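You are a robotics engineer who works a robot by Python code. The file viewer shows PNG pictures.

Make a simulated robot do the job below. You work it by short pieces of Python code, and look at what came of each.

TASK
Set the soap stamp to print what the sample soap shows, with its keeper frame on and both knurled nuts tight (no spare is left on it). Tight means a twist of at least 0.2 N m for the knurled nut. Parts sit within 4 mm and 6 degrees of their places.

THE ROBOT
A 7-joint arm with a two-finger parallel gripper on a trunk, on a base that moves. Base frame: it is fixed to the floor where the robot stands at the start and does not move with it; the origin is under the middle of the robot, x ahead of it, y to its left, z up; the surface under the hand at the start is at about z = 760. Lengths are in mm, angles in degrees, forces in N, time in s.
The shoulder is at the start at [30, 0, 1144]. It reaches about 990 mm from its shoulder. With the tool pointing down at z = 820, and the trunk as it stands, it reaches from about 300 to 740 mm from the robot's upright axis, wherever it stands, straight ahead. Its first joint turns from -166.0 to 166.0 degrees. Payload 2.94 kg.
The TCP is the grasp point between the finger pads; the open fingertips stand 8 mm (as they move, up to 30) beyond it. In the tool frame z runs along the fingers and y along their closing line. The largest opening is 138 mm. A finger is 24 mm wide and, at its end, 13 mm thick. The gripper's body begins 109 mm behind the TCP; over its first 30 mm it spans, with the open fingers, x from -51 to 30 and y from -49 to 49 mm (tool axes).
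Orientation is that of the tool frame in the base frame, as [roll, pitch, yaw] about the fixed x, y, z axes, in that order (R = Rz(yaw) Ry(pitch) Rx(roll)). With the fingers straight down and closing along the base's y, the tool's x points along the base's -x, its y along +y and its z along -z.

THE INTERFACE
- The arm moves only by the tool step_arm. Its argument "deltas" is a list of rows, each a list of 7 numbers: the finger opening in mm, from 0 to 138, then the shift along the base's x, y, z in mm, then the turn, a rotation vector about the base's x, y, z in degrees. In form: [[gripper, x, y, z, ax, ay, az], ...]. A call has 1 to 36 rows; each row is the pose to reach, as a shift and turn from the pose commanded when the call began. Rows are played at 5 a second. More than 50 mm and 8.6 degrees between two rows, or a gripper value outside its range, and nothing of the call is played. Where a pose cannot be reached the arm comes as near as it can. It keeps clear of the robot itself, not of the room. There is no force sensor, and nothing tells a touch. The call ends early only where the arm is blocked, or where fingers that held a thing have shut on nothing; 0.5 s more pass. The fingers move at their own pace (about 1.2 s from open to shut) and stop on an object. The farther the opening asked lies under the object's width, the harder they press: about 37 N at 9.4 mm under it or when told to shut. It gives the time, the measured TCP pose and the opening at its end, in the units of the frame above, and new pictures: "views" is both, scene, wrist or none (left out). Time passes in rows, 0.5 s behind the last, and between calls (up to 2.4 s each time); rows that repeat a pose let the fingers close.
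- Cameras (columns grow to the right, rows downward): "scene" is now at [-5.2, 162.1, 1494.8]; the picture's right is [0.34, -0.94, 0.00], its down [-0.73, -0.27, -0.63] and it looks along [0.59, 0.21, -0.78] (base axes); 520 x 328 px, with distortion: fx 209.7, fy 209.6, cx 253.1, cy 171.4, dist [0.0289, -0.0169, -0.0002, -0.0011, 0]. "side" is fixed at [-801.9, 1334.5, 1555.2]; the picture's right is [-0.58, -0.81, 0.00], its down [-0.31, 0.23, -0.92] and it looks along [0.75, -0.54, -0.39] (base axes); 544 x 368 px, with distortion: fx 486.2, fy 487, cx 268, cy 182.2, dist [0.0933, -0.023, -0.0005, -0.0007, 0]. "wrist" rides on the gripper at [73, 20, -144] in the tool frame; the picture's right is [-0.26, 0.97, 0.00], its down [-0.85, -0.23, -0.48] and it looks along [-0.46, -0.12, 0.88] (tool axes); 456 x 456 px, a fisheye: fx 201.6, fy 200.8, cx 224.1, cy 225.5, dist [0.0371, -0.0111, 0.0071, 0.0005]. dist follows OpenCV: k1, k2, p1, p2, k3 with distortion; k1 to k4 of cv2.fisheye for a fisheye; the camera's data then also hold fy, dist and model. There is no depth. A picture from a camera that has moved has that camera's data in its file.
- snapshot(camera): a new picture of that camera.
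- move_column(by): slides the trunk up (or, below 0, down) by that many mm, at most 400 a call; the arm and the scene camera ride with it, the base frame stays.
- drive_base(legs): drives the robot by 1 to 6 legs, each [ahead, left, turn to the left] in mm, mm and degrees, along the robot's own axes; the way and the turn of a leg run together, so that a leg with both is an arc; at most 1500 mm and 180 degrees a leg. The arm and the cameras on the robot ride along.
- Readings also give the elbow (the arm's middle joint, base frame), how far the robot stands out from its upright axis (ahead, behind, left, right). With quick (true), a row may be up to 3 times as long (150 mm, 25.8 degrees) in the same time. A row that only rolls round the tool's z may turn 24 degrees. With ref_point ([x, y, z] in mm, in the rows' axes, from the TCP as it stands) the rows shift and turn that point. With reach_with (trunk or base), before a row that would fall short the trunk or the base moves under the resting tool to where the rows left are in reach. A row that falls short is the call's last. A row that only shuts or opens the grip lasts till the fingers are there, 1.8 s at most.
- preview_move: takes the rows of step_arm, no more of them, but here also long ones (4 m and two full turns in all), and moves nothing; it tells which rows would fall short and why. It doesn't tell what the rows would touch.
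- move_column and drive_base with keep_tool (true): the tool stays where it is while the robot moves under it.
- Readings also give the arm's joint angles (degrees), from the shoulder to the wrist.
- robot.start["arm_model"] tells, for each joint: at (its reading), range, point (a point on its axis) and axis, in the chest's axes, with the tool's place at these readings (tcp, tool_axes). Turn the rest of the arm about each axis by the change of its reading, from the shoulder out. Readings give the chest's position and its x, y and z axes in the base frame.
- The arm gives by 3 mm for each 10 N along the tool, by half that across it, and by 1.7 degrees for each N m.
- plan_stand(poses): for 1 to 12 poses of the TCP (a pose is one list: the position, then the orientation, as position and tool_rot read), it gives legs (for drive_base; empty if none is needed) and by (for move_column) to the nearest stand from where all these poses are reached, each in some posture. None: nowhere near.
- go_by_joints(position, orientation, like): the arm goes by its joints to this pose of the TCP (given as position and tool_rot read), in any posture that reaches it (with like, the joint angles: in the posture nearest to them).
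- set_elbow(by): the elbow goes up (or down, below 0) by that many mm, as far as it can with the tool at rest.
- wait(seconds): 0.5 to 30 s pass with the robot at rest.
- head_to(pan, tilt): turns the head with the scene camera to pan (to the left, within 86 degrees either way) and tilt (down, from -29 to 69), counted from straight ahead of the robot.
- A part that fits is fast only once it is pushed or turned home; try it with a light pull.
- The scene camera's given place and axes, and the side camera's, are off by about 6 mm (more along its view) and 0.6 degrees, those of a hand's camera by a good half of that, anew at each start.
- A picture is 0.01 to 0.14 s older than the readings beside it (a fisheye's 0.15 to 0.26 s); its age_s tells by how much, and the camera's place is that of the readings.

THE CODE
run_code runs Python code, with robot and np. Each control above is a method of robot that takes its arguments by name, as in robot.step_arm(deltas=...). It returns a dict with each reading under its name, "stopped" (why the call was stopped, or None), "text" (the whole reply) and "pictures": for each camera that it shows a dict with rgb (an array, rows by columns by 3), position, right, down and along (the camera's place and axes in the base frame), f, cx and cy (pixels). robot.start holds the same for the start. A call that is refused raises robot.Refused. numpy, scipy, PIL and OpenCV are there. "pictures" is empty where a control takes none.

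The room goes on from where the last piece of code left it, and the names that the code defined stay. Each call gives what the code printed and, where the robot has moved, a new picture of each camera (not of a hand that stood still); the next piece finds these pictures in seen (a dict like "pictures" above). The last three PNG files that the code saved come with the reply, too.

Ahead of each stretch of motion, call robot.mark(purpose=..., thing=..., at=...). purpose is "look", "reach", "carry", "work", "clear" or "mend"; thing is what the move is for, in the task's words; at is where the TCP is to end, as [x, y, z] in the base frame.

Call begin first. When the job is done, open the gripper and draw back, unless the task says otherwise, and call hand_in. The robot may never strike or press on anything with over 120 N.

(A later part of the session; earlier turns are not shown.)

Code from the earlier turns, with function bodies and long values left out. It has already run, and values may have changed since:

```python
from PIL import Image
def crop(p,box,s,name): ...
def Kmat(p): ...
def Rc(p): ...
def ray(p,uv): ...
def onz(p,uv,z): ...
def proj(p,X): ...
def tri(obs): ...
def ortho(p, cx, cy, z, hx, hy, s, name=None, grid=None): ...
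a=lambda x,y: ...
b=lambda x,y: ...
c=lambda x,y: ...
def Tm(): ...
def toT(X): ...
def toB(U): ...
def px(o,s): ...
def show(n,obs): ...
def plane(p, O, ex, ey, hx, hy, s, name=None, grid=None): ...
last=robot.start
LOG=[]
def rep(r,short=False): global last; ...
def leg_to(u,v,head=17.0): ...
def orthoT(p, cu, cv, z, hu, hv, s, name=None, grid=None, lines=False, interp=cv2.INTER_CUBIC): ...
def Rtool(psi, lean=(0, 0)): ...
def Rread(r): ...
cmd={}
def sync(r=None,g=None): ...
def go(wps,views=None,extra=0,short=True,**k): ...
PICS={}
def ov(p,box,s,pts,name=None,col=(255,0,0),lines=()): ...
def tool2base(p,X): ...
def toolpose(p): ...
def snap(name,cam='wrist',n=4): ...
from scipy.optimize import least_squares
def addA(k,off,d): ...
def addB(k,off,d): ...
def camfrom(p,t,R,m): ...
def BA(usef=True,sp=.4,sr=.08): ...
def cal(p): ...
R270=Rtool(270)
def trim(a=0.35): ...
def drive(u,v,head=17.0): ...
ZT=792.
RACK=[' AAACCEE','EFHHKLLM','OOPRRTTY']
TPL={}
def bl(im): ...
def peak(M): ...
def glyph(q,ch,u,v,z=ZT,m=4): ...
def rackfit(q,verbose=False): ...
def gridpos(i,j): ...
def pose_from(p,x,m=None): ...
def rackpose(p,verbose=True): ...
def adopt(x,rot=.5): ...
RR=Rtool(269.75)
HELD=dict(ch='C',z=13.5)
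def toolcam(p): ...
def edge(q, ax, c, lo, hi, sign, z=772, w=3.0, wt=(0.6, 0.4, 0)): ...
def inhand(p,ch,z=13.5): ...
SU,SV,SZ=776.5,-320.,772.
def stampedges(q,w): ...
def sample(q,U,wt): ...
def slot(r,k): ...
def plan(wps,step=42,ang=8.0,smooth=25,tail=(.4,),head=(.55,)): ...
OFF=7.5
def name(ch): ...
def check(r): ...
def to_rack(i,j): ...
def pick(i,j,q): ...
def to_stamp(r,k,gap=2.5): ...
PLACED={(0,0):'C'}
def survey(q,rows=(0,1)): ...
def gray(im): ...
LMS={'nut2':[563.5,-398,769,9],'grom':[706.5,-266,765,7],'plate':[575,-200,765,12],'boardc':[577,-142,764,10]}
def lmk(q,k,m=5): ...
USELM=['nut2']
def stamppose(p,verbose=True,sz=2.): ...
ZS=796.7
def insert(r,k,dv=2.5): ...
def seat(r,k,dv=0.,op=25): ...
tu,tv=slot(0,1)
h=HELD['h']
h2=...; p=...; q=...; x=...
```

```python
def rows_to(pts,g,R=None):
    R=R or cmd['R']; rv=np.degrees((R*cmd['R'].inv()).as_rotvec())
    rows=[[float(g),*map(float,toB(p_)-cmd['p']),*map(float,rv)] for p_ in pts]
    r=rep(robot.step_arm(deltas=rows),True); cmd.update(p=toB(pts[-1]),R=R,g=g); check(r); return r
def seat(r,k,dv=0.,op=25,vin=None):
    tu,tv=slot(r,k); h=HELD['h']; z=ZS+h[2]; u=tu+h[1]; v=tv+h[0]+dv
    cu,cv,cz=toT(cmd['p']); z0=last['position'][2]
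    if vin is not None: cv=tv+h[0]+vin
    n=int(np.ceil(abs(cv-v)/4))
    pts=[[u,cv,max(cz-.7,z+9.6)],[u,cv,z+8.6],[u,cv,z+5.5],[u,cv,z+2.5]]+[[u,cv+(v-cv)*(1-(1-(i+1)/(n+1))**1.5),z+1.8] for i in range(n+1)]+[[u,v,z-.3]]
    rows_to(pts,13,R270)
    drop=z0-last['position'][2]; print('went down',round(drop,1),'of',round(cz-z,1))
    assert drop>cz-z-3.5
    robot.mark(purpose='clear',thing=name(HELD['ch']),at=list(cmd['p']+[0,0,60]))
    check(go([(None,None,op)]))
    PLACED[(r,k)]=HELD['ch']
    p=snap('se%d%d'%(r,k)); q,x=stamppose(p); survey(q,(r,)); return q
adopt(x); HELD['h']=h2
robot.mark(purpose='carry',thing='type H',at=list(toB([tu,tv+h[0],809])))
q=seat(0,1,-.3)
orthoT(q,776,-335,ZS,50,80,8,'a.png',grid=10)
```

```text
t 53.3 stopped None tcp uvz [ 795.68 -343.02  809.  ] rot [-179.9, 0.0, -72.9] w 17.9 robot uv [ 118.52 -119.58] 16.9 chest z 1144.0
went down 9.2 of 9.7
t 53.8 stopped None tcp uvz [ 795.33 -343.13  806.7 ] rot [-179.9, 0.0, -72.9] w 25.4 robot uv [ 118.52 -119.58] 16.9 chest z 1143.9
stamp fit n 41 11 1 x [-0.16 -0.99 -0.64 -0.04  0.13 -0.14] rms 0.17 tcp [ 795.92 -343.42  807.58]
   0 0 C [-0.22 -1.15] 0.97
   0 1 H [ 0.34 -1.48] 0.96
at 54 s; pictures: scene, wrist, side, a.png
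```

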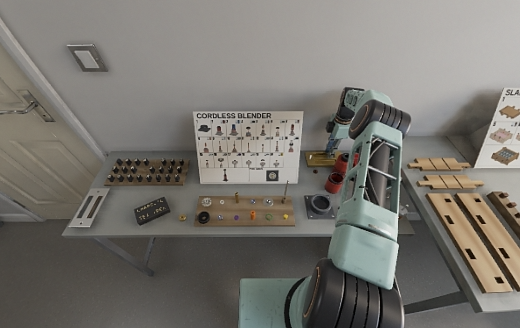

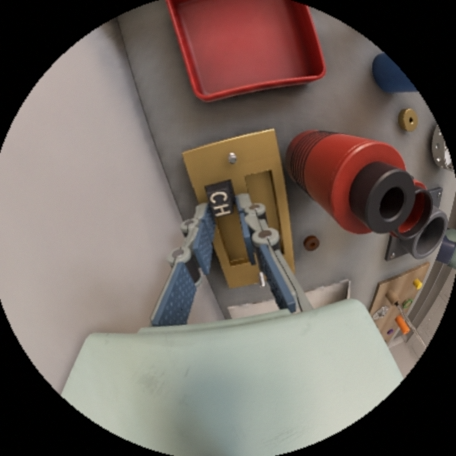

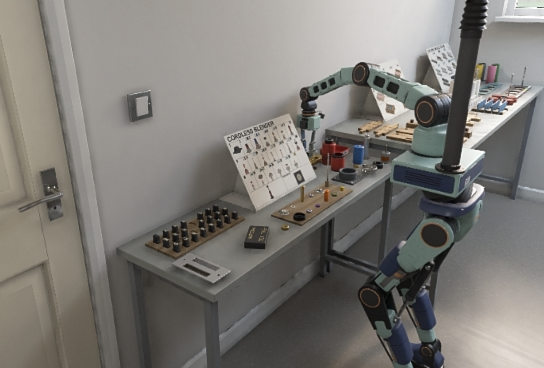

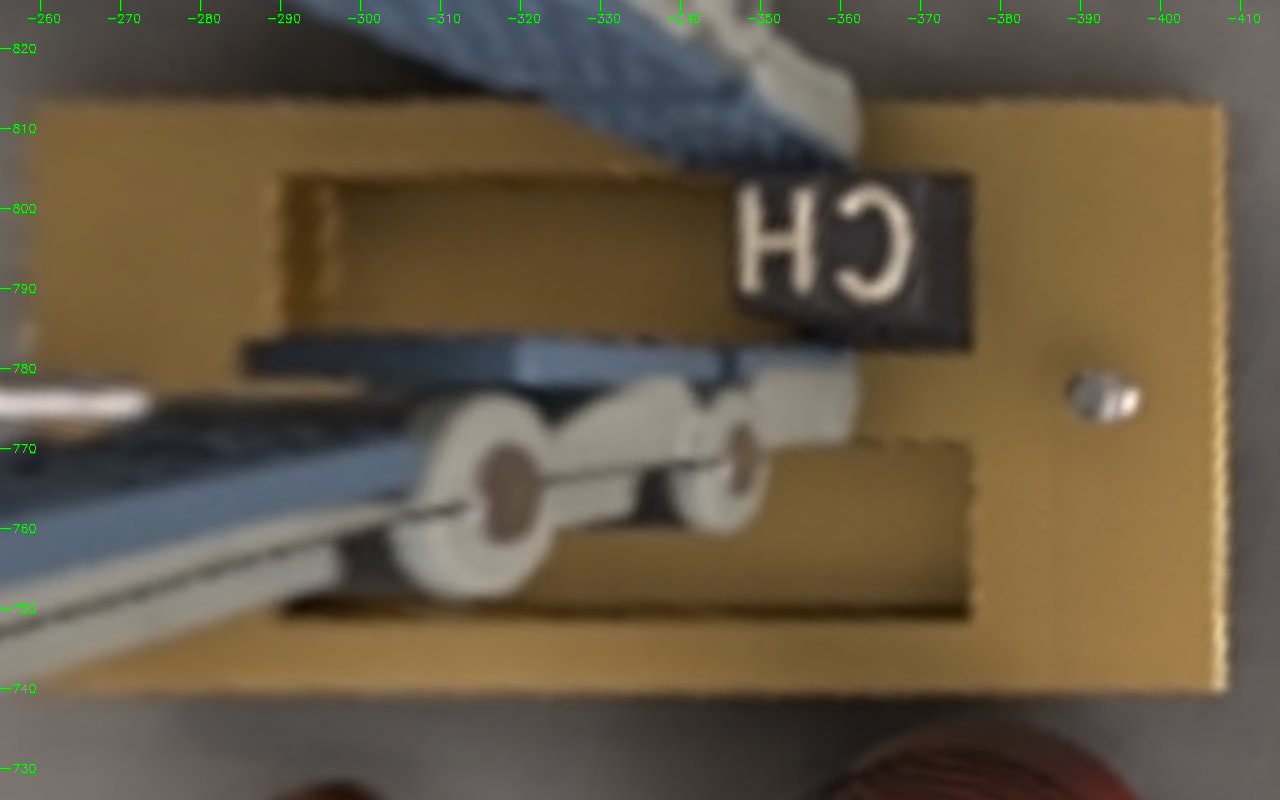

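```python
SOFT=(.65,.35,.12)
def rest(): rep(robot.wait(seconds=.5),True)
_rep=rep
QUIET=True
def rep(r,short=False):
    global last
    if QUIET and short and not r['stopped']:
        last=r; LOG.append({k:v for k,v in r.items() if k!='pictures'}); return r
    return _rep(r,short)
def to_rack(i,j):
    u,v=gridpos(i,j); v+=OFF; ch=RACK[i][j]
    robot.mark(purpose='reach',thing=name(ch),at=list(toB([u,v,806])))
    cu,cv,cz=toT(cmd['p'])
    check(go([([cu,cv,870],None,None),([750,-265,930],None,None),([680,-200,950],R270,None)],head=(.4,.7))); trim()
    check(drive(118,v-265))
    cu,cv,cz=toT(cmd['p']); w=[]
    if cv<255: w.append(([680,265,950],RR,None))
    w+=[([min(u,705),float(np.clip((v+max(cv,265))/2+20,349,v)),910],RR,None),([u,v,862],RR,None),([u,v,829],RR,None)]
    check(go(w,tail=SOFT)); rest(); trim()
    p=snap('hov%d%d'%(i,j)); q,x=rackpose(p); adopt(x); return q
def to_stamp(r,k,gap=6.,high=False):
    tu,tv=slot(r,k); h=HELD['h']; ch=HELD['ch']; z=ZS+h[2]
    robot.mark(purpose='carry',thing=name(ch),at=list(toB([tu,tv+h[0],z])))
    sv=tv+(215 if r==0 else 270)
    u,v,_=toT(cmd['p']); D_=toT([*last['robot x, y, heading'][:2],0])[1]-sv
    vv=max(265,D_-200)
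    check(go([([u,v,862],None,None),([min(u,705),float(np.clip((v+vv)/2+20,349,v)),912],None,None),([680,vv,950],R270,None)],head=(.25,.6))); trim()
    check(drive(120,sv)); trim(.5)
    cu,cv,cz=toT(cmd['p']); w=[]
    if cv>-190: w.append(([680,-200,950],R270,None))
    w+=[([750,-265,935],R270,None),([tu-1 if r==0 else tu+1,tv+h[0]+gap,880],R270,None),([tu-.5,tv+h[0]+gap,z+(38 if high else 12.5)],R270,None)]
    check(go(w,tail=SOFT)); rest(); trim()
    return look(r,k)
def look(r,k):
    tu,tv=slot(r,k); ch=HELD['ch']
    p=snap('sh%d%d'%(r,k)); q,x=stamppose(p); adopt(x)
    if ch in TPL:
        h2,sc=inhand(p,ch,HELD['z']); print('in hand',h2,round(sc,2)); assert np.abs(h2-HELD['h']).max()<.6; HELD['h']=h2
    HELD['h'][1]=.5*HELD['h'][1]+.5*.22
    print('type off place',toT(q['t']+q['R'].apply(HELD['h']))-[tu,tv,ZS])
    return q
q=to_rack(0,3); pick(0,3,q); q=to_stamp(0,2); survey(q)
q=seat(0,2,-.7)
orthoT(q,776,-335,ZS,50,80,8,'a.png',grid=10)
```

```text
rack fit n 19 x [ 0.03  2.41 -1.5  -0.05  0.02 -0.  ] rms px 0.12
target A [ 0.03 -0.01] 0.95
rack fit n 18 x [ 0.33 -1.   -0.77 -0.03  0.01 -0.  ] rms px 0.12
held A [ 6.59  0.09 13.53] 0.9 w 18.2
stamp fit n 37 10 1 x [ 1.12 -0.56 -0.29 -0.2   0.08 -0.36] rms 0.17 tcp [ 796.2  -326.73  822.57]
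in hand [ 6.63  0.11 13.53] 0.91
type off place [ 0.2   5.14 12.38]
   0 0 C [-0.19 -0.72] 0.97
   0 1 H [ 0.36 -0.96] 0.96
went down 13.8 of 12.3
stamp fit n 41 11 1 x [ 1.63 -0.16  0.17  0.05 -0.01 -0.07] rms 0.21 tcp [ 797.54 -332.8   810.09]
   0 0 C [-0.2 -0.9] 0.98
   0 1 H [ 0.44 -1.23] 0.96
   0 2 A [ 0.3  -0.91] 0.94
at 77 s; pictures: scene, wrist, side, a.png
```

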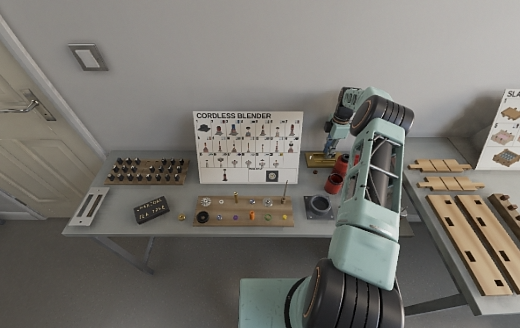

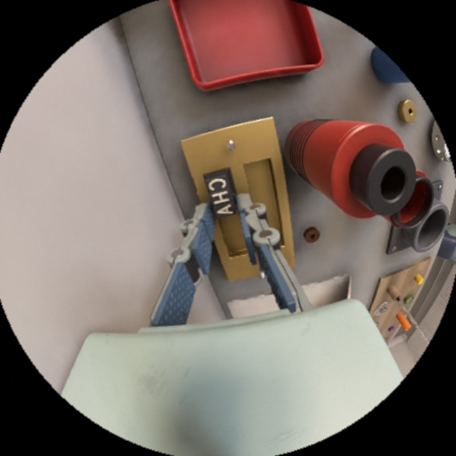

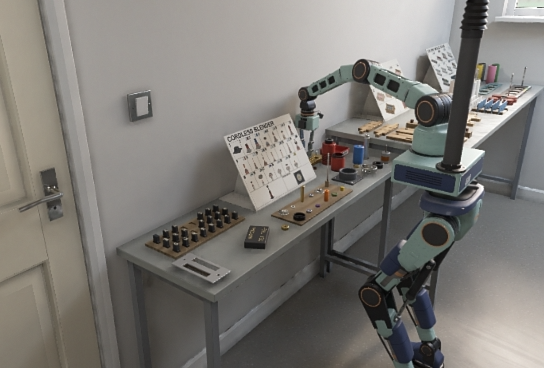

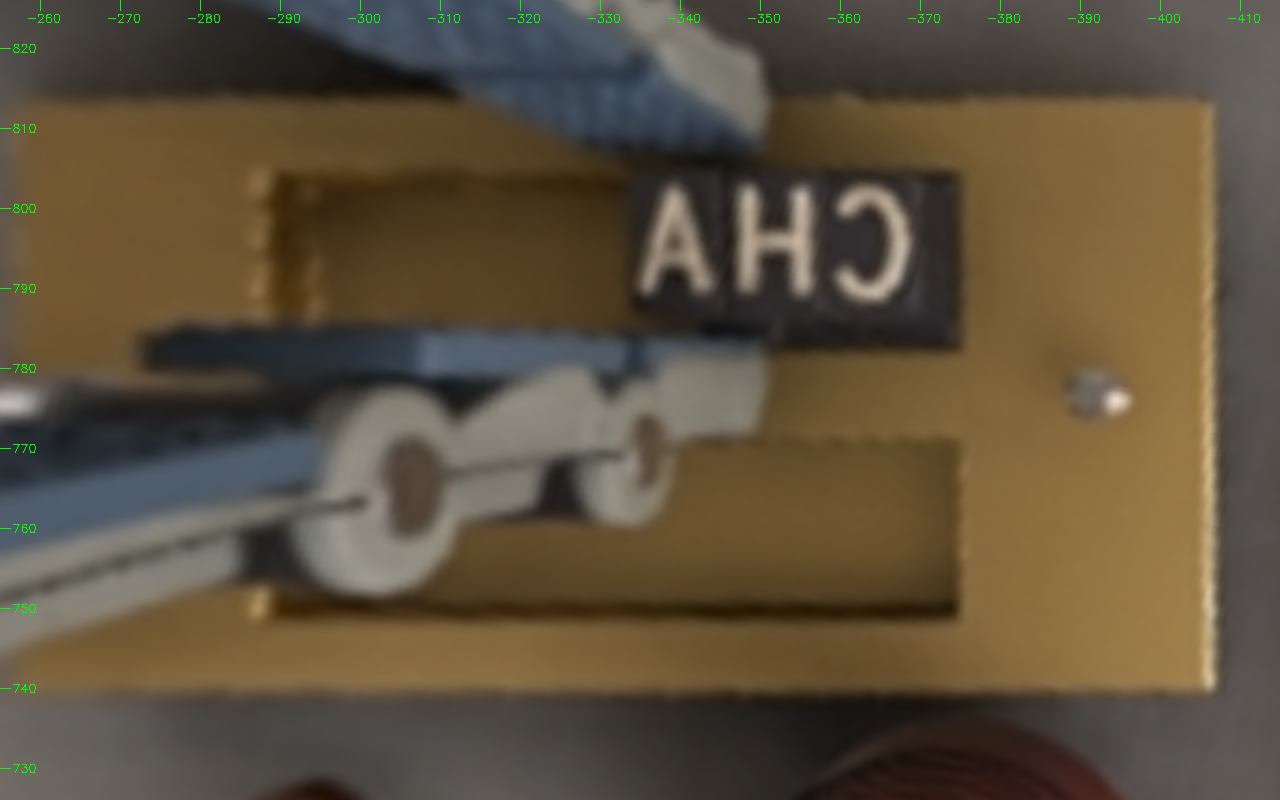

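```python
q=to_rack(2,4); pick(2,4,q); q=to_stamp(0,3); survey(q)
q=seat(0,3,-1.0)
orthoT(q,776,-335,ZS,50,80,8,'a.png',grid=10)
for L_ in LOG[-4:]: print(L_['time_s'],toT(L_['position']),L_['tool_rot'],L_['width'])
```

```text
rack fit n 14 x [-0.74  1.59 -1.75 -0.1  -0.03  0.03] rms px 0.07
target R [ 0.05 -0.02] 0.96
rack fit n 13 x [ 0.49 -0.44  0.49 -0.05 -0.07  0.09] rms px 0.1
held R [ 7.1  -0.12 14.79] 0.89 w 17.9
stamp fit n 37 11 1 x [ 0.23  0.4   0.28 -0.04 -0.02 -0.24] rms 0.18 tcp [ 795.04 -313.19  824.86]
in hand [ 7.11 -0.06 14.79] 0.88
type off place [-0.81  6.01 13.38]
   0 0 C [-0.24 -0.45] 0.98
   0 1 H [ 0.36 -0.72] 0.96
   0 2 A [ 0.28 -0.42] 0.96
went down 15.1 of 13.4
stamp fit n 40 11 1 x [ 0.4   0.23 -0.   -0.14  0.02 -0.28] rms 0.2 tcp [ 796.23 -319.99  811.19]
   0 0 C [-0.2 -0.8] 0.98
   0 1 H [ 0.25 -0.95] 0.94
   0 2 A [ 0.04 -0.79] 0.97
   0 3 R [ 0.45 -0.9 ] 0.93
95.8 [ 793.38 -313.25  824.4 ] [-180.0, 0.0, -73.0] 17.9
96.3 [ 794.01 -314.28  825.7 ] [-180.0, 0.0, -73.0] 17.9
98.2 [ 795.16 -319.75  810.6 ] [-179.9, 0.0, -73.0] 17.9
99.0 [ 795.29 -320.    810.7 ] [-180.0, 0.0, -73.0] 25.1
at 99 s; pictures: scene, wrist, side, a.png
```

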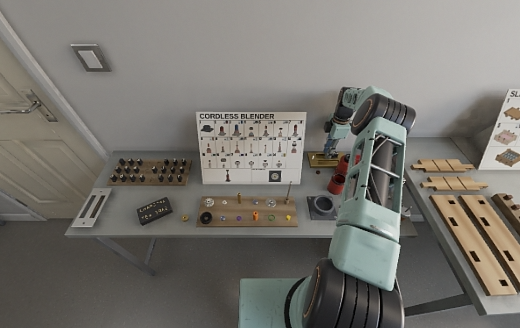

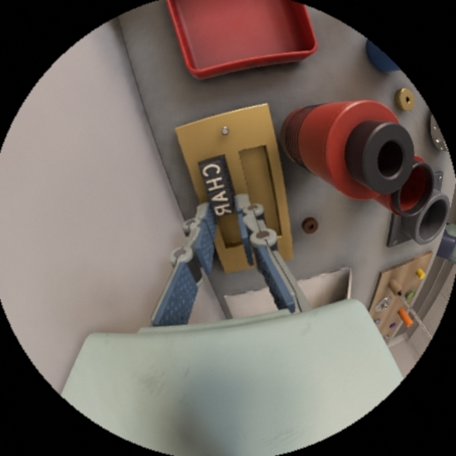

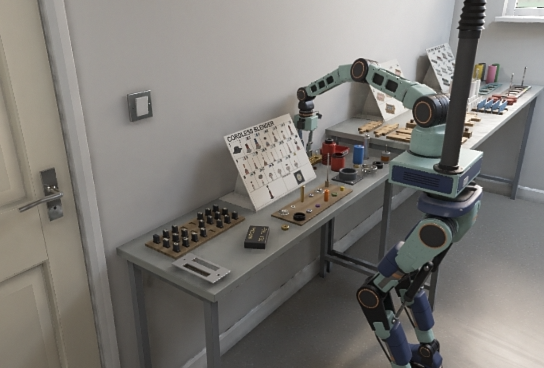

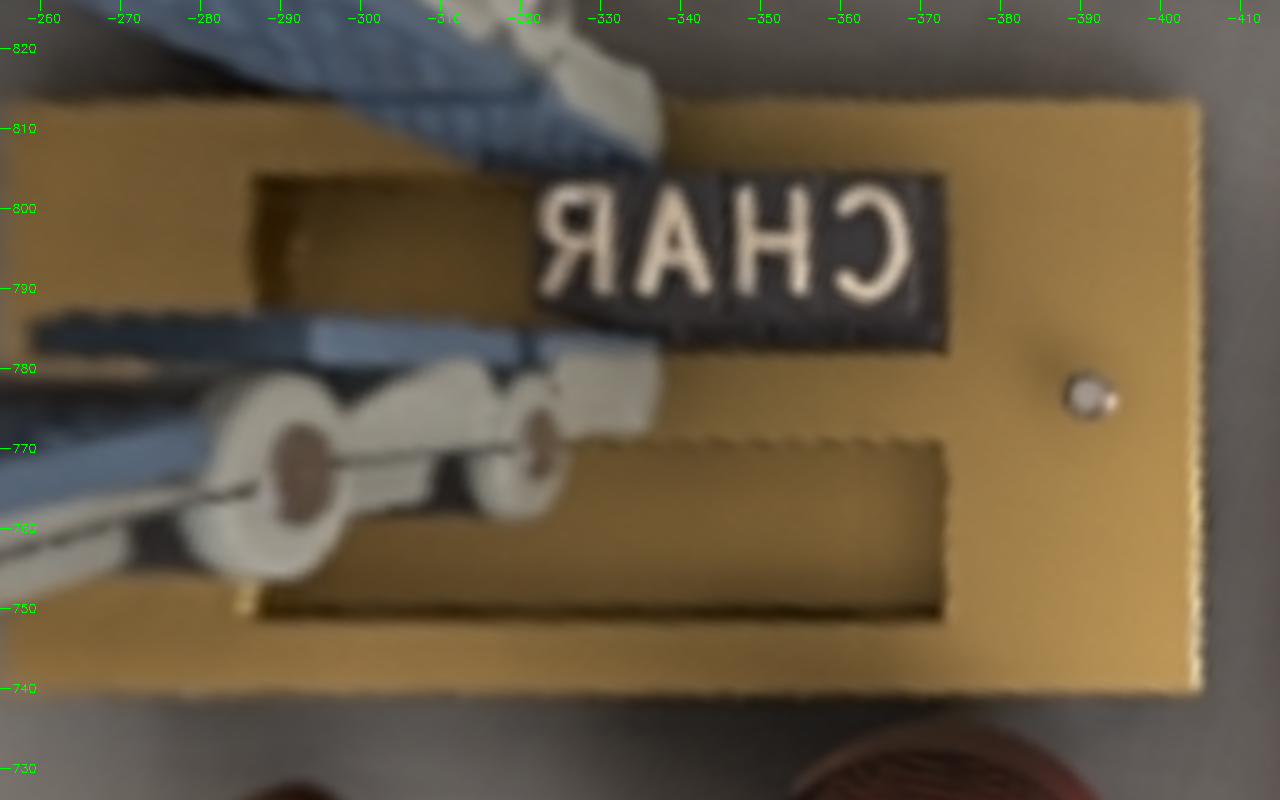

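```python
def slot(r,k): return np.array([SU+(19.1 if r==0 else -19.25),SV+(k-3.5)*12.25-.2])
q=to_rack(0,5); pick(0,5,q); q=to_stamp(0,4)
q=seat(0,4,-1.2)
orthoT(q,776,-335,ZS,50,80,8,'a.png',grid=10)
q=to_rack(2,1)
orthoT(q,532,648,772,100,55,7,'b.png',grid=10)
orthoT(q,708,560,ZT,70,90,7,'c.png',grid=10)
```

```text
rack fit n 14 x [ 1.35 -0.92 -1.86  0.01  0.08 -0.12] rms px 0.06
target C [ 0.08 -0.03] 0.9
rack fit n 13 x [ 0.16  0.52 -0.73 -0.05  0.14 -0.14] rms px 0.1
held C [ 8.16  0.25 13.57] 0.87 w 18.0
stamp fit n 40 12 1 x [ 0.85  0.31  0.43 -0.17  0.08 -0.15] rms 0.21 tcp [ 796.22 -300.    823.35]
in hand [ 8.21  0.38 13.57] 0.91
type off place [ 0.27  5.83 13.1 ]
went down 12.7 of 13.1
stamp fit n 39 12 1 x [-1.86  0.42 -2.87 -0.15  0.04 -0.18] rms 0.22 tcp [ 794.04 -306.65  807.1 ]
   0 0 C [-0.12 -0.44] 0.98
   0 1 H [ 0.48 -0.74] 0.95
   0 2 A [ 0.32 -0.48] 0.95
   0 3 R [ 0.58 -0.59] 0.96
   0 4 C [-0.65 -0.45] 0.95
rack fit n 12 x [ 2.21 -0.48 -1.19  0.07 -0.27  0.01] rms px 0.11
at 129 s; pictures: scene, wrist, side, a.png, b.png, c.png
```

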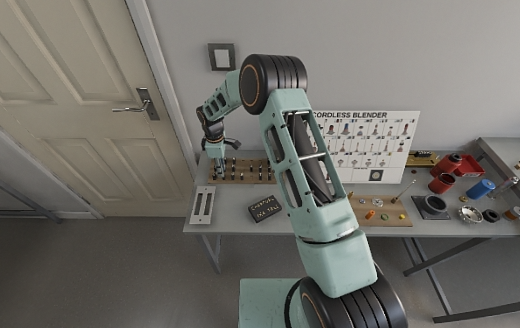

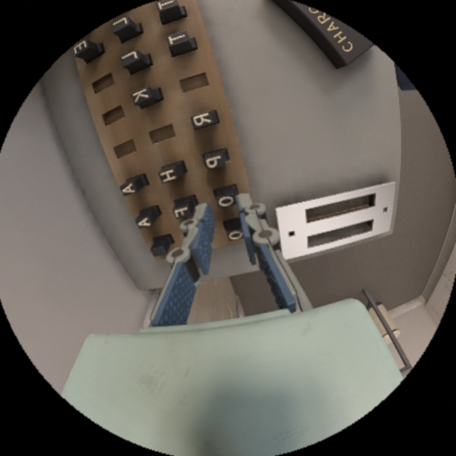

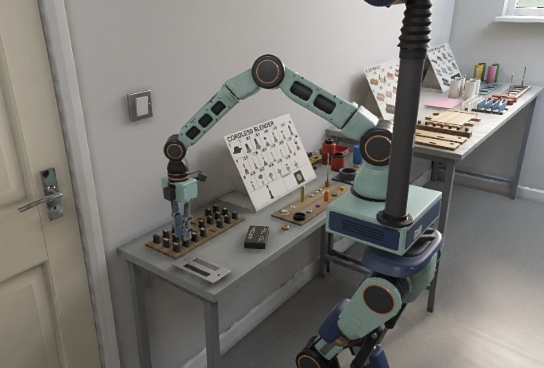

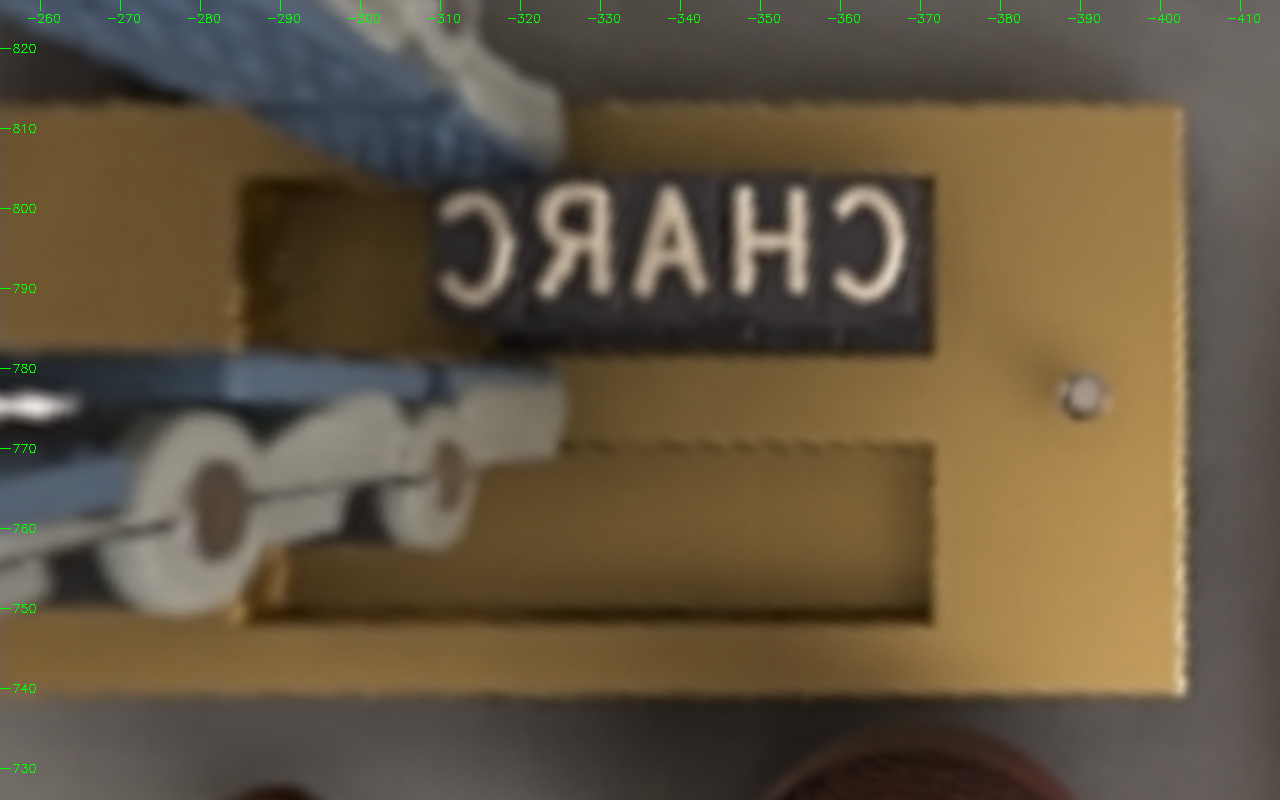

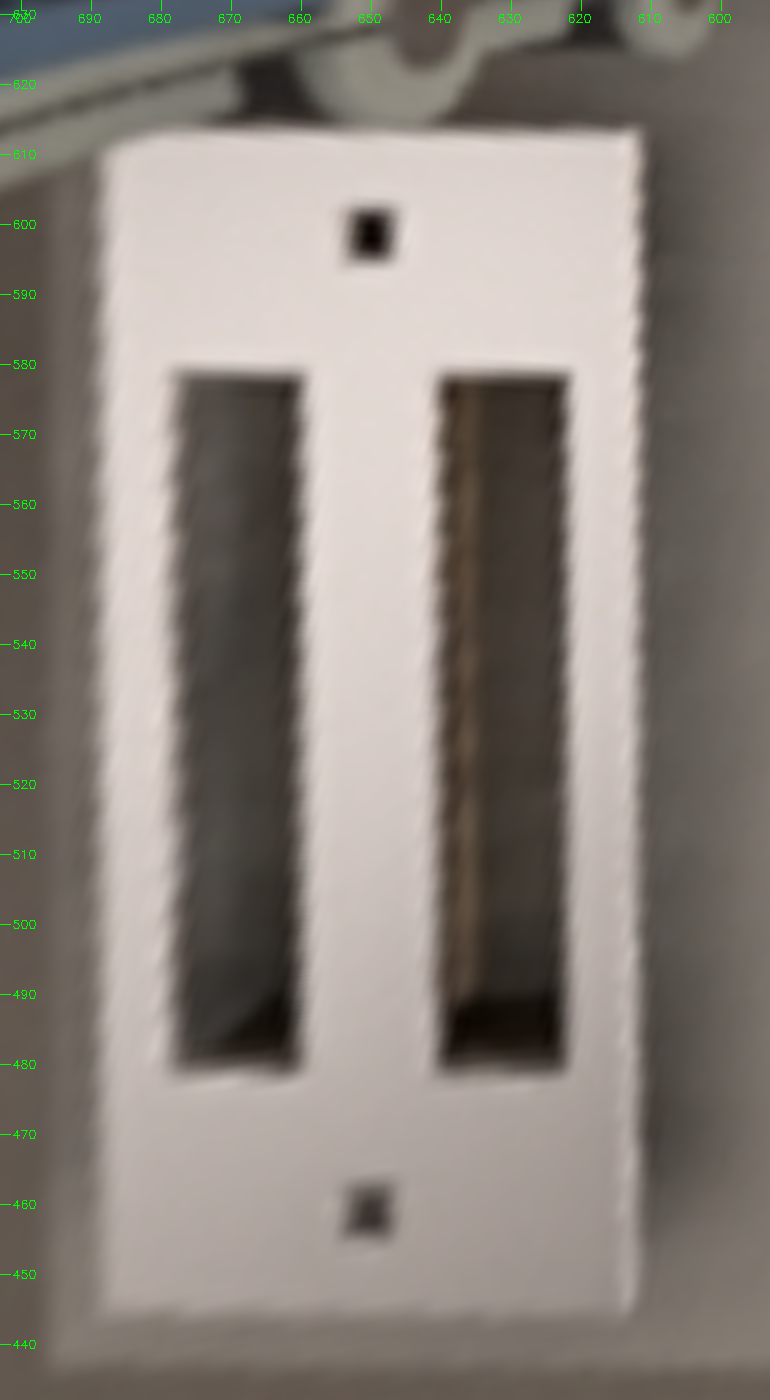

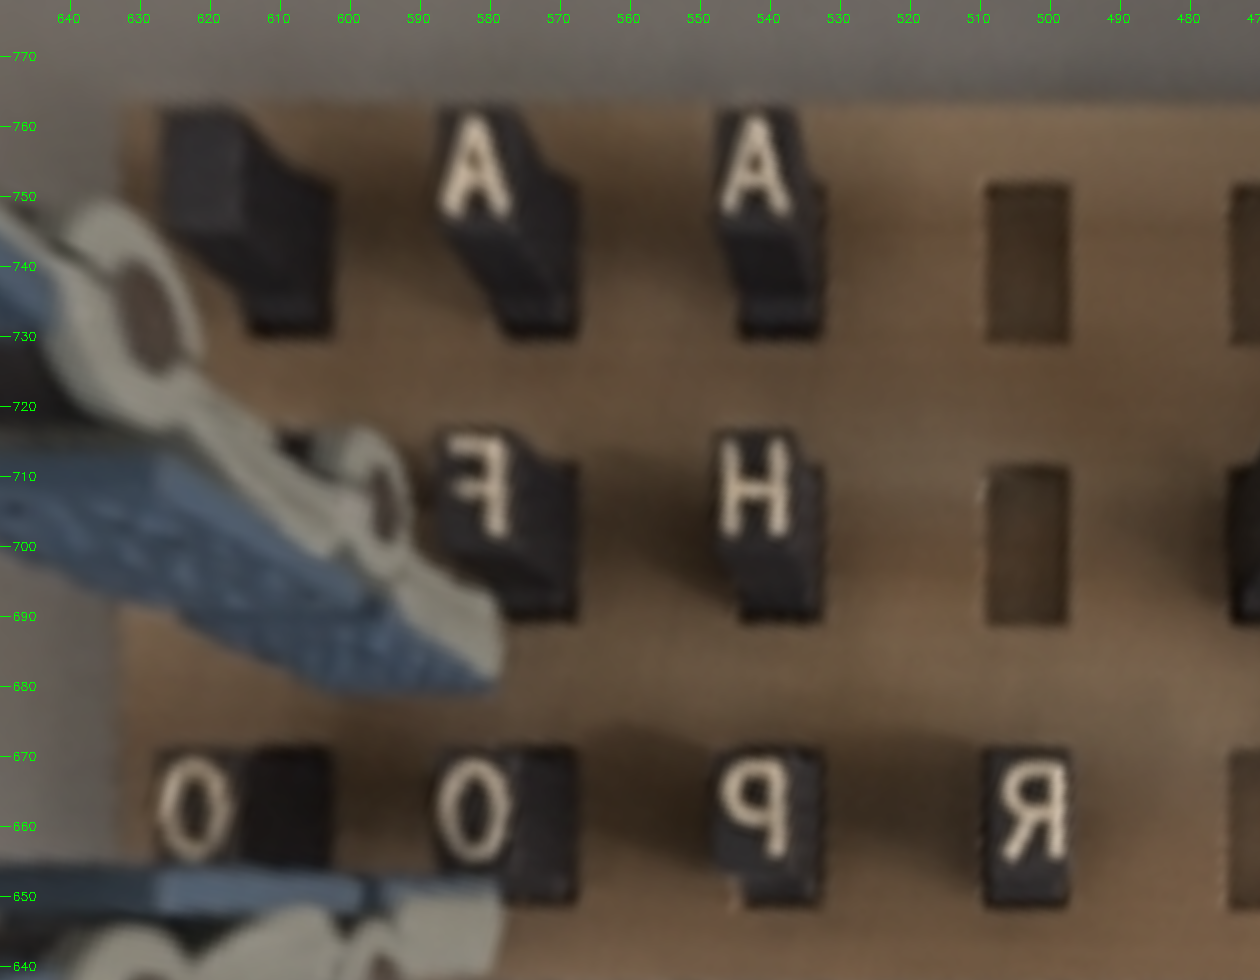

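```python
qO=q
SU,SV,SZ=776.5,-321.6,775.; ZS=797.
EDG=[]
for c_,sg in((42.17,-1),(-42.17,1)):
    for v0 in np.arange(-81,70,12.): EDG.append((0,SU+c_,SV+v0,SV+v0+10,sg,'o'))
for c_,sg in((31.8,1),(6.16,-1),(-6.16,1),(-31.8,-1)):
    for v0 in np.arange(-47,42,8.): EDG.append((0,SU+c_,SV+v0,SV+v0+6,sg,'i'))
for c_,sg in((-49.0,-1),(49.0,1)):
    for u0 in(-29.5,-22.5,-15.5,8.5,15.5,22.5): EDG.append((1,SV+c_,SU+u0,SU+u0+7,sg,'i'))
for u0 in np.arange(-39,35,13.): EDG.append((1,SV-85.1,SU+u0,SU+u0+13,1,'r'))
def slot(r,k): return np.array([SU+(19. if r==0 else -19.),SV+(k-3.5)*12.])
for k in ('pl0e','in01c','se01','sh02','se02','sh03','se03','sh04','se04'):
    q,x=stamppose(PICS[k]); s=''
    for (r,kk),ch in sorted(PLACED.items()):
        g,sc=glyph(q,ch,*slot(r,kk),ZS,m=3)
        if sc>.85: s+=' %s %s'%(ch,g-slot(r,kk))
    print('   ',k,s,'| ends',np.round([edge(q,1,SV-49,747,767,-1,SZ)[0]-SV,edge(q,1,SV+49,792,802,1,SZ)[0]-SV,edge(q,1,SV-85,740,810,1,SZ)[0]-SV],2))
```

```text
stamp fit n 32 12 1 x [-0.52 -0.36 -0.01  0.03  0.01  0.01] rms 0.17 tcp [ 795.7  -357.43  810.99]
    pl0e  C [ 0.05 -0.37] | ends [-48.92  49.05 -85.17]
stamp fit n 38 11 1 x [ 1.48 -0.67 -2.32 -0.1   0.06 -0.11] rms 0.17 tcp [ 796.77 -339.71  818.18]
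    in01c  C [-0.02 -0.22] | ends [-48.93  49.19 -85.15]
stamp fit n 40 11 1 x [-0.18 -1.03 -0.4  -0.05  0.08 -0.14] rms 0.18 tcp [ 795.9  -343.46  807.82]
    se01  C [ 0.01 -0.69] H [ 0.58 -0.77] | ends [-48.94  49.06 -85.24]
stamp fit n 37 10 1 x [ 1.15 -0.93 -0.18 -0.15  0.07 -0.4 ] rms 0.17 tcp [ 796.23 -327.1   822.68]
    sh02  C [ 0.03 -0.58] H [ 0.59 -0.59] | ends [-49.07  49.25 -85.11]
stamp fit n 40 11 1 x [ 1.59 -0.34  0.35  0.03 -0.04 -0.07] rms 0.2 tcp [ 797.51 -332.98  810.27]
    se02  C [ 0.02 -0.59] H [ 0.65 -0.68] A [ 0.52 -0.12] | ends [-48.99  49.12 -85.2 ]
stamp fit n 37 11 1 x [ 0.26 -0.08  0.27 -0.06 -0.03 -0.25] rms 0.18 tcp [ 795.08 -313.68  824.86]
    sh03  C [-0.   -0.45] H [ 0.6 -0.5] A [0.52 0.03] | ends [-49.16  49.32 -85.05]
stamp fit n 39 11 1 x [ 0.39 -0.19  0.18 -0.11 -0.02 -0.31] rms 0.2 tcp [ 796.22 -320.41  811.36]
    se03  C [-0.   -0.71] H [ 0.46 -0.63] A [ 0.26 -0.23] R [ 0.71 -0.09] | ends [-49.05  49.52 -85.23]
stamp fit n 40 12 1 x [ 0.86 -0.4   0.46 -0.16  0.06 -0.2 ] rms 0.2 tcp [ 796.23 -300.71  823.38]
    sh04  C [-0.07 -0.35] H [ 0.49 -0.35] A [0.43 0.18] R [0.64 0.29] | ends [-49.19  49.46 -85.06]
stamp fit n 38 11 1 x [-1.87 -0.09 -2.75 -0.23 -0.01 -0.16] rms 0.22 tcp [ 794.03 -307.16  807.22]
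    se04  C [-0.02 -0.45] H [ 0.58 -0.51] A [ 0.41 -0.01] R [0.62 0.11] C [-0.58  0.48] | ends [-49.32  49.48 -85.11]
at 129 s; pictures: none, as the robot has not moved
```

```python
q=qO
TPL['O']=orthoT(q,*gridpos(2,1),ZT,9,6.5,6)
pick(2,1,q); q=to_stamp(0,5)
q=seat(0,5,-.7)
orthoT(q,776,-325,ZS,50,80,8,'a.png',grid=10)
```

```text
target O [0. 0.] 1.0
rack fit n 9 x [-0.05 -0.46 -0.57  0.05 -0.07 -0.35] rms px 0.09
held O [ 7.19  0.04 13.73] 0.94 w 18.6
stamp fit n 40 10 1 x [ 0.94  0.    0.63 -0.09  0.07 -0.18] rms 0.18 tcp [ 796.05 -289.75  824.16]
in hand [ 7.18  0.19 13.73] 0.92
type off place [ 0.31  6.65 13.45]
went down 13.6 of 13.4
stamp fit n 39 12 0 x [-0.45 -0.04 -0.92 -0.14  0.05 -0.04] rms 0.22 tcp [ 795.26 -297.16  809.5 ]
   0 0 C [-0.11 -0.6 ] 0.98
   0 1 H [ 0.46 -0.71] 0.95
   0 2 A [ 0.22 -0.69] 0.96
   0 3 R [ 0.65 -0.65] 0.96
   0 4 C [-0.62 -0.64] 0.97
   0 5 O [-0.31 -0.73] 0.94
at 144 s; pictures: scene, wrist, side, a.png
```

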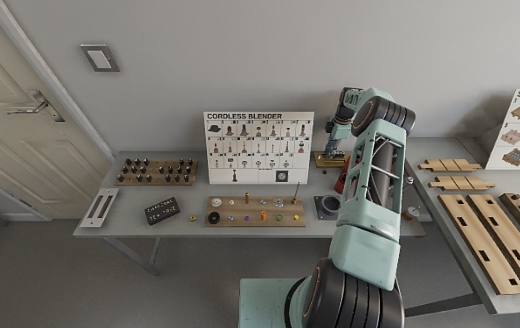

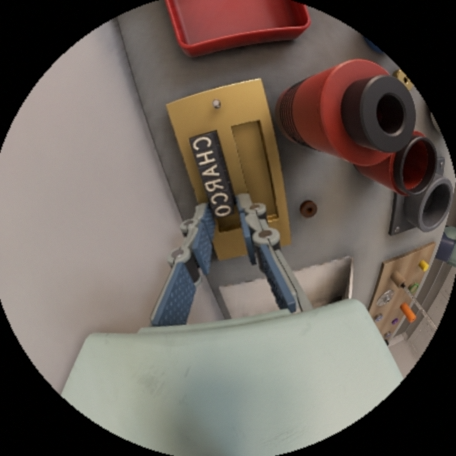

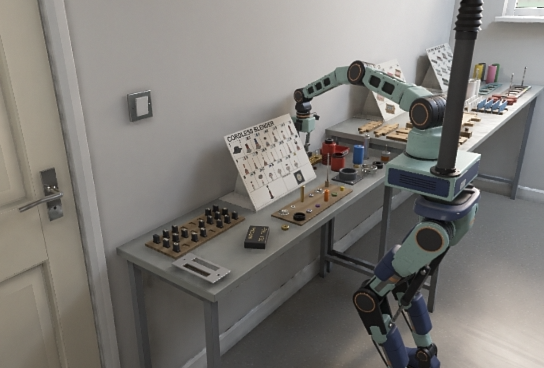

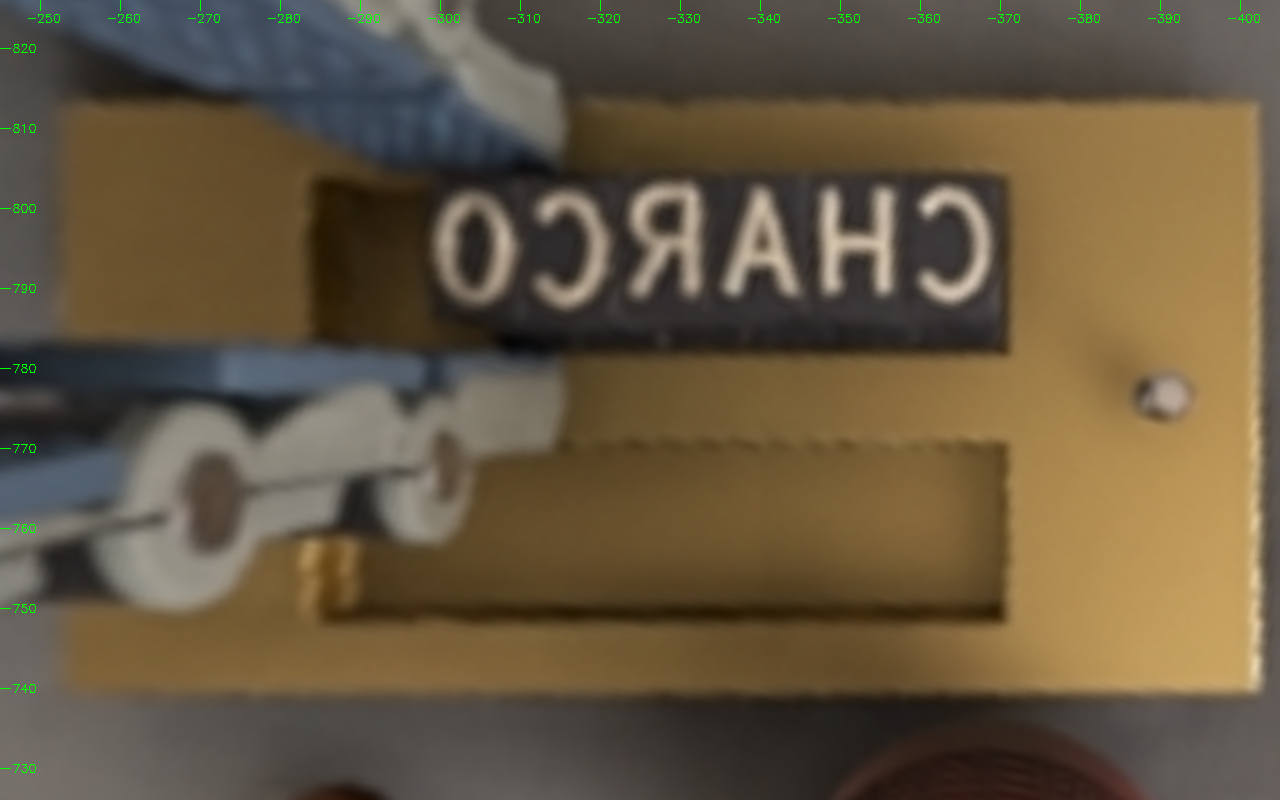

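```python
q=to_rack(0,2); pick(0,2,q); q=to_stamp(0,6,gap=5)
q=seat(0,6,-1.1)
orthoT(q,776,-325,ZS,50,80,8,'a.png',grid=10)
```

```text
rack fit n 13 x [ 0.67 -0.45 -1.24  0.02  0.04  0.02] rms px 0.1
target A [0.12 0.07] 0.94
rack fit n 11 x [ 0.79 -0.53  0.12  0.02  0.08  0.13] rms px 0.18
held A [ 6.83 -0.   14.42] 0.92 w 18.0
stamp fit n 45 12 0 x [ 1.11  0.51 -0.24 -0.11 -0.04 -0.28] rms 0.19 tcp [ 796.21 -278.51  823.64]
in hand [ 6.84  0.04 14.42] 0.93
type off place [ 0.54  6.22 12.23]
went down 10.4 of 12.2
stamp fit n 41 12 0 x [ 0.12 -1.25  0.92 -0.18  0.04  0.18] rms 0.24 tcp [ 795.75 -287.11  812.04]
   0 0 C [-0.1  -0.67] 0.98
   0 1 H [ 0.48 -0.81] 0.94
   0 2 A [ 0.21 -0.77] 0.96
   0 3 R [ 0.62 -0.8 ] 0.95
   0 4 C [-0.62 -0.84] 0.98
   0 5 O [-0.24 -0.9 ] 0.95
   0 6 A [ 0.2  -1.06] 0.92
at 167 s; pictures: scene, wrist, side, a.png
```

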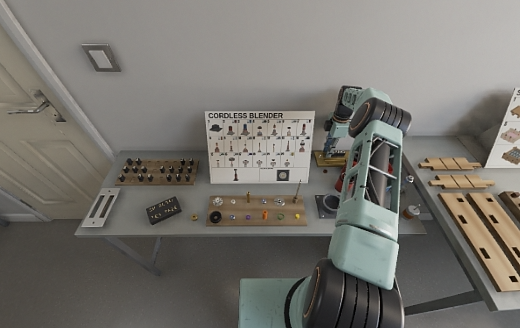

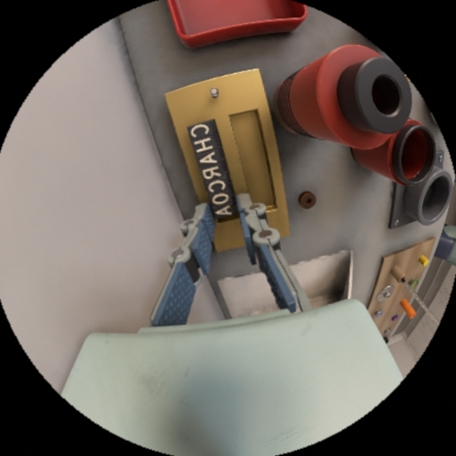

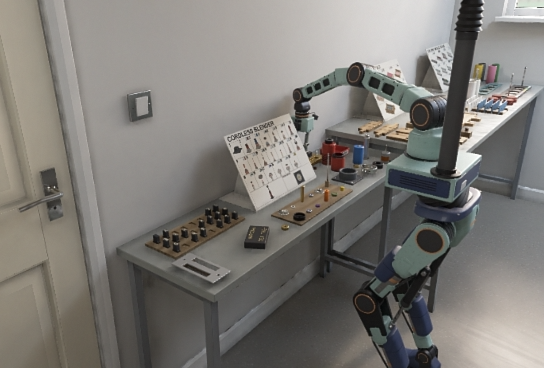

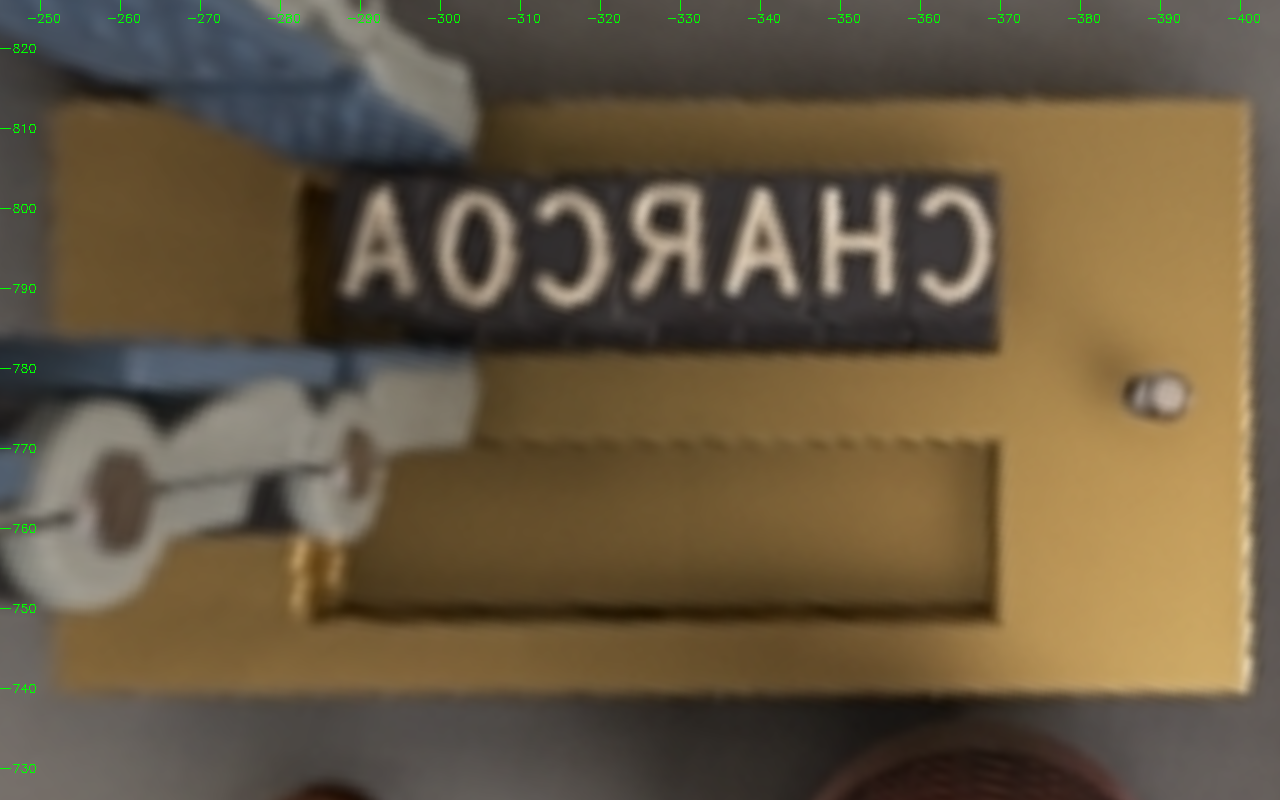

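```python
q=to_rack(1,6); pick(1,6,q); q=to_stamp(0,7,gap=2,high=True)
def lower(r,k,gap):
    tu,tv=slot(r,k); h=HELD['h']; z=ZS+h[2]
    check(go([([tu+h[1],tv+h[0]+gap,z+33],R270,None),([tu+h[1],tv+h[0]+gap,z+22],R270,None),([tu+h[1],tv+h[0]+.4,z+11],R270,None)],step=12,smooth=3,head=(.5,),tail=(.6,.25))); rest()
    return look(r,k)
q=lower(0,7,2.); survey(q)
orthoT(q,776,-315,ZS,50,80,8,'a.png',grid=10)
```

```text
rack fit n 9 x [-0.29 -1.31 -0.25  0.15  0.01  0.04] rms px 0.11
target L [ 0.02 -0.18] 0.97
rack fit n 7 x [-0.12 -0.33 -0.2   0.07  0.1   0.31] rms px 0.25
held L [ 7.33 -0.   14.1 ] 0.94 w 17.9
stamp fit n 46 12 1 x [ 0.78  0.97 -0.03 -0.18  0.06 -0.14] rms 0.23 tcp [ 795.97 -268.72  849.32]
in hand [ 7.4  0.1 14.1] 0.93
type off place [ 0.27  3.42 38.25]
stamp fit n 45 12 0 x [-0.06 -0.86 -0.7  -0.07 -0.04 -0.07] rms 0.17 tcp [ 795.59 -272.66  821.4 ]
in hand [ 7.38  0.07 14.1 ] 0.94
type off place [-0.05 -0.45 10.31]
   0 0 C [-0.06 -0.53] 0.97
   0 1 H [ 0.44 -0.69] 0.94
   0 2 A [ 0.32 -0.65] 0.95
   0 3 R [ 0.6 -0.7] 0.96
   0 4 C [-0.66 -0.63] 0.97
   0 5 O [-0.25 -0.68] 0.95
   0 6 A [ 0.14 -0.98] 0.95
at 187 s; pictures: scene, wrist, side, a.png
```

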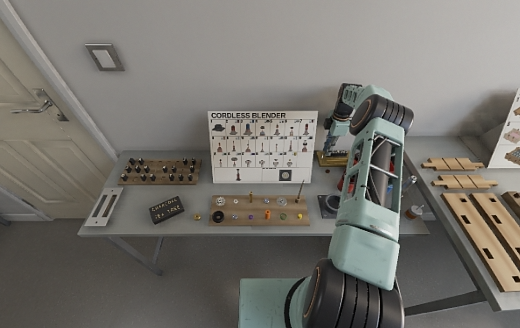

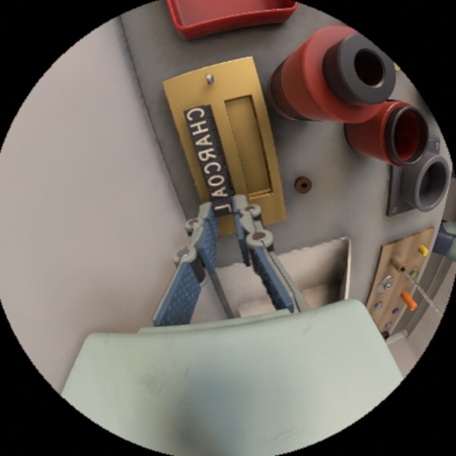

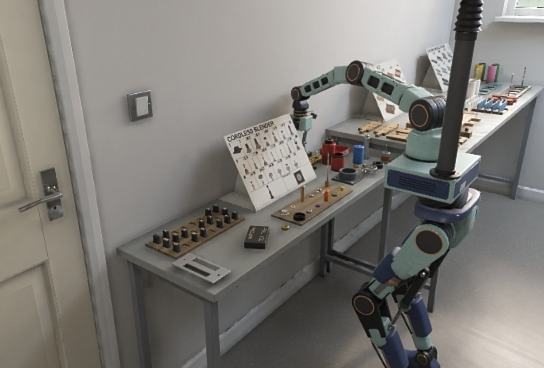

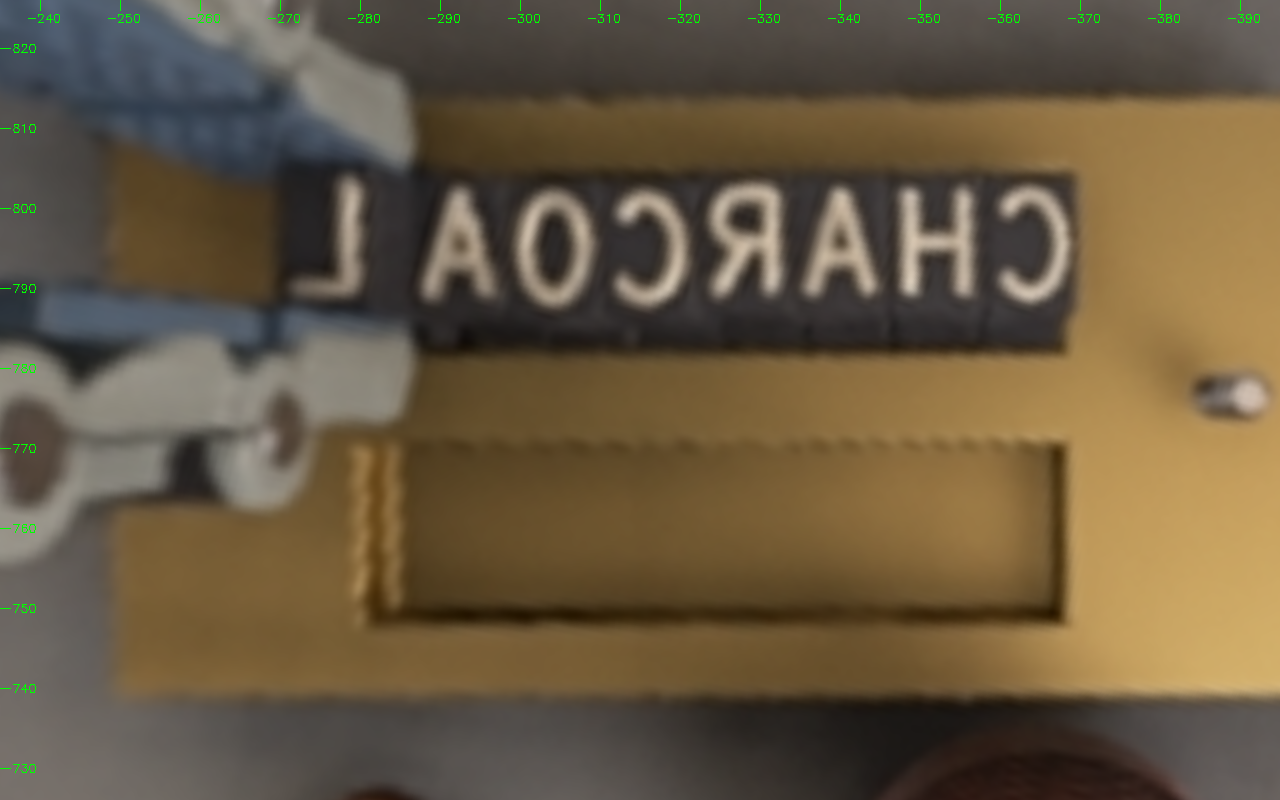

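```python
q=seat(0,7,-.35,vin=-.35,op=24)
orthoT(q,776,-315,ZS,50,80,8,'a.png',grid=10)
ims=[]
for z in (760,850,860): ims.append(orthoT(q,705,-365,z,45,45,5,grid=10,lines=True))
Image.fromarray(np.hstack(ims)).save('b.png')
```

```text
went down 11.2 of 10.3
stamp fit n 44 12 0 x [ 0.41  0.79 -0.01 -0.06 -0.01 -0.1 ] rms 0.19 tcp [ 796.05 -271.78  810.79]
   0 0 C [-0.04 -0.61] 0.97
   0 1 H [ 0.54 -0.73] 0.94
   0 2 A [ 0.38 -0.68] 0.95
   0 3 R [ 0.65 -0.66] 0.96
   0 4 C [-0.5  -0.64] 0.98
   0 5 O [-0.23 -0.59] 0.92
   0 6 A [ 0.01 -0.82] 0.95
   0 7 L [-0.03  0.29] 0.98
at 189 s; pictures: scene, wrist, side, a.png, b.png
```

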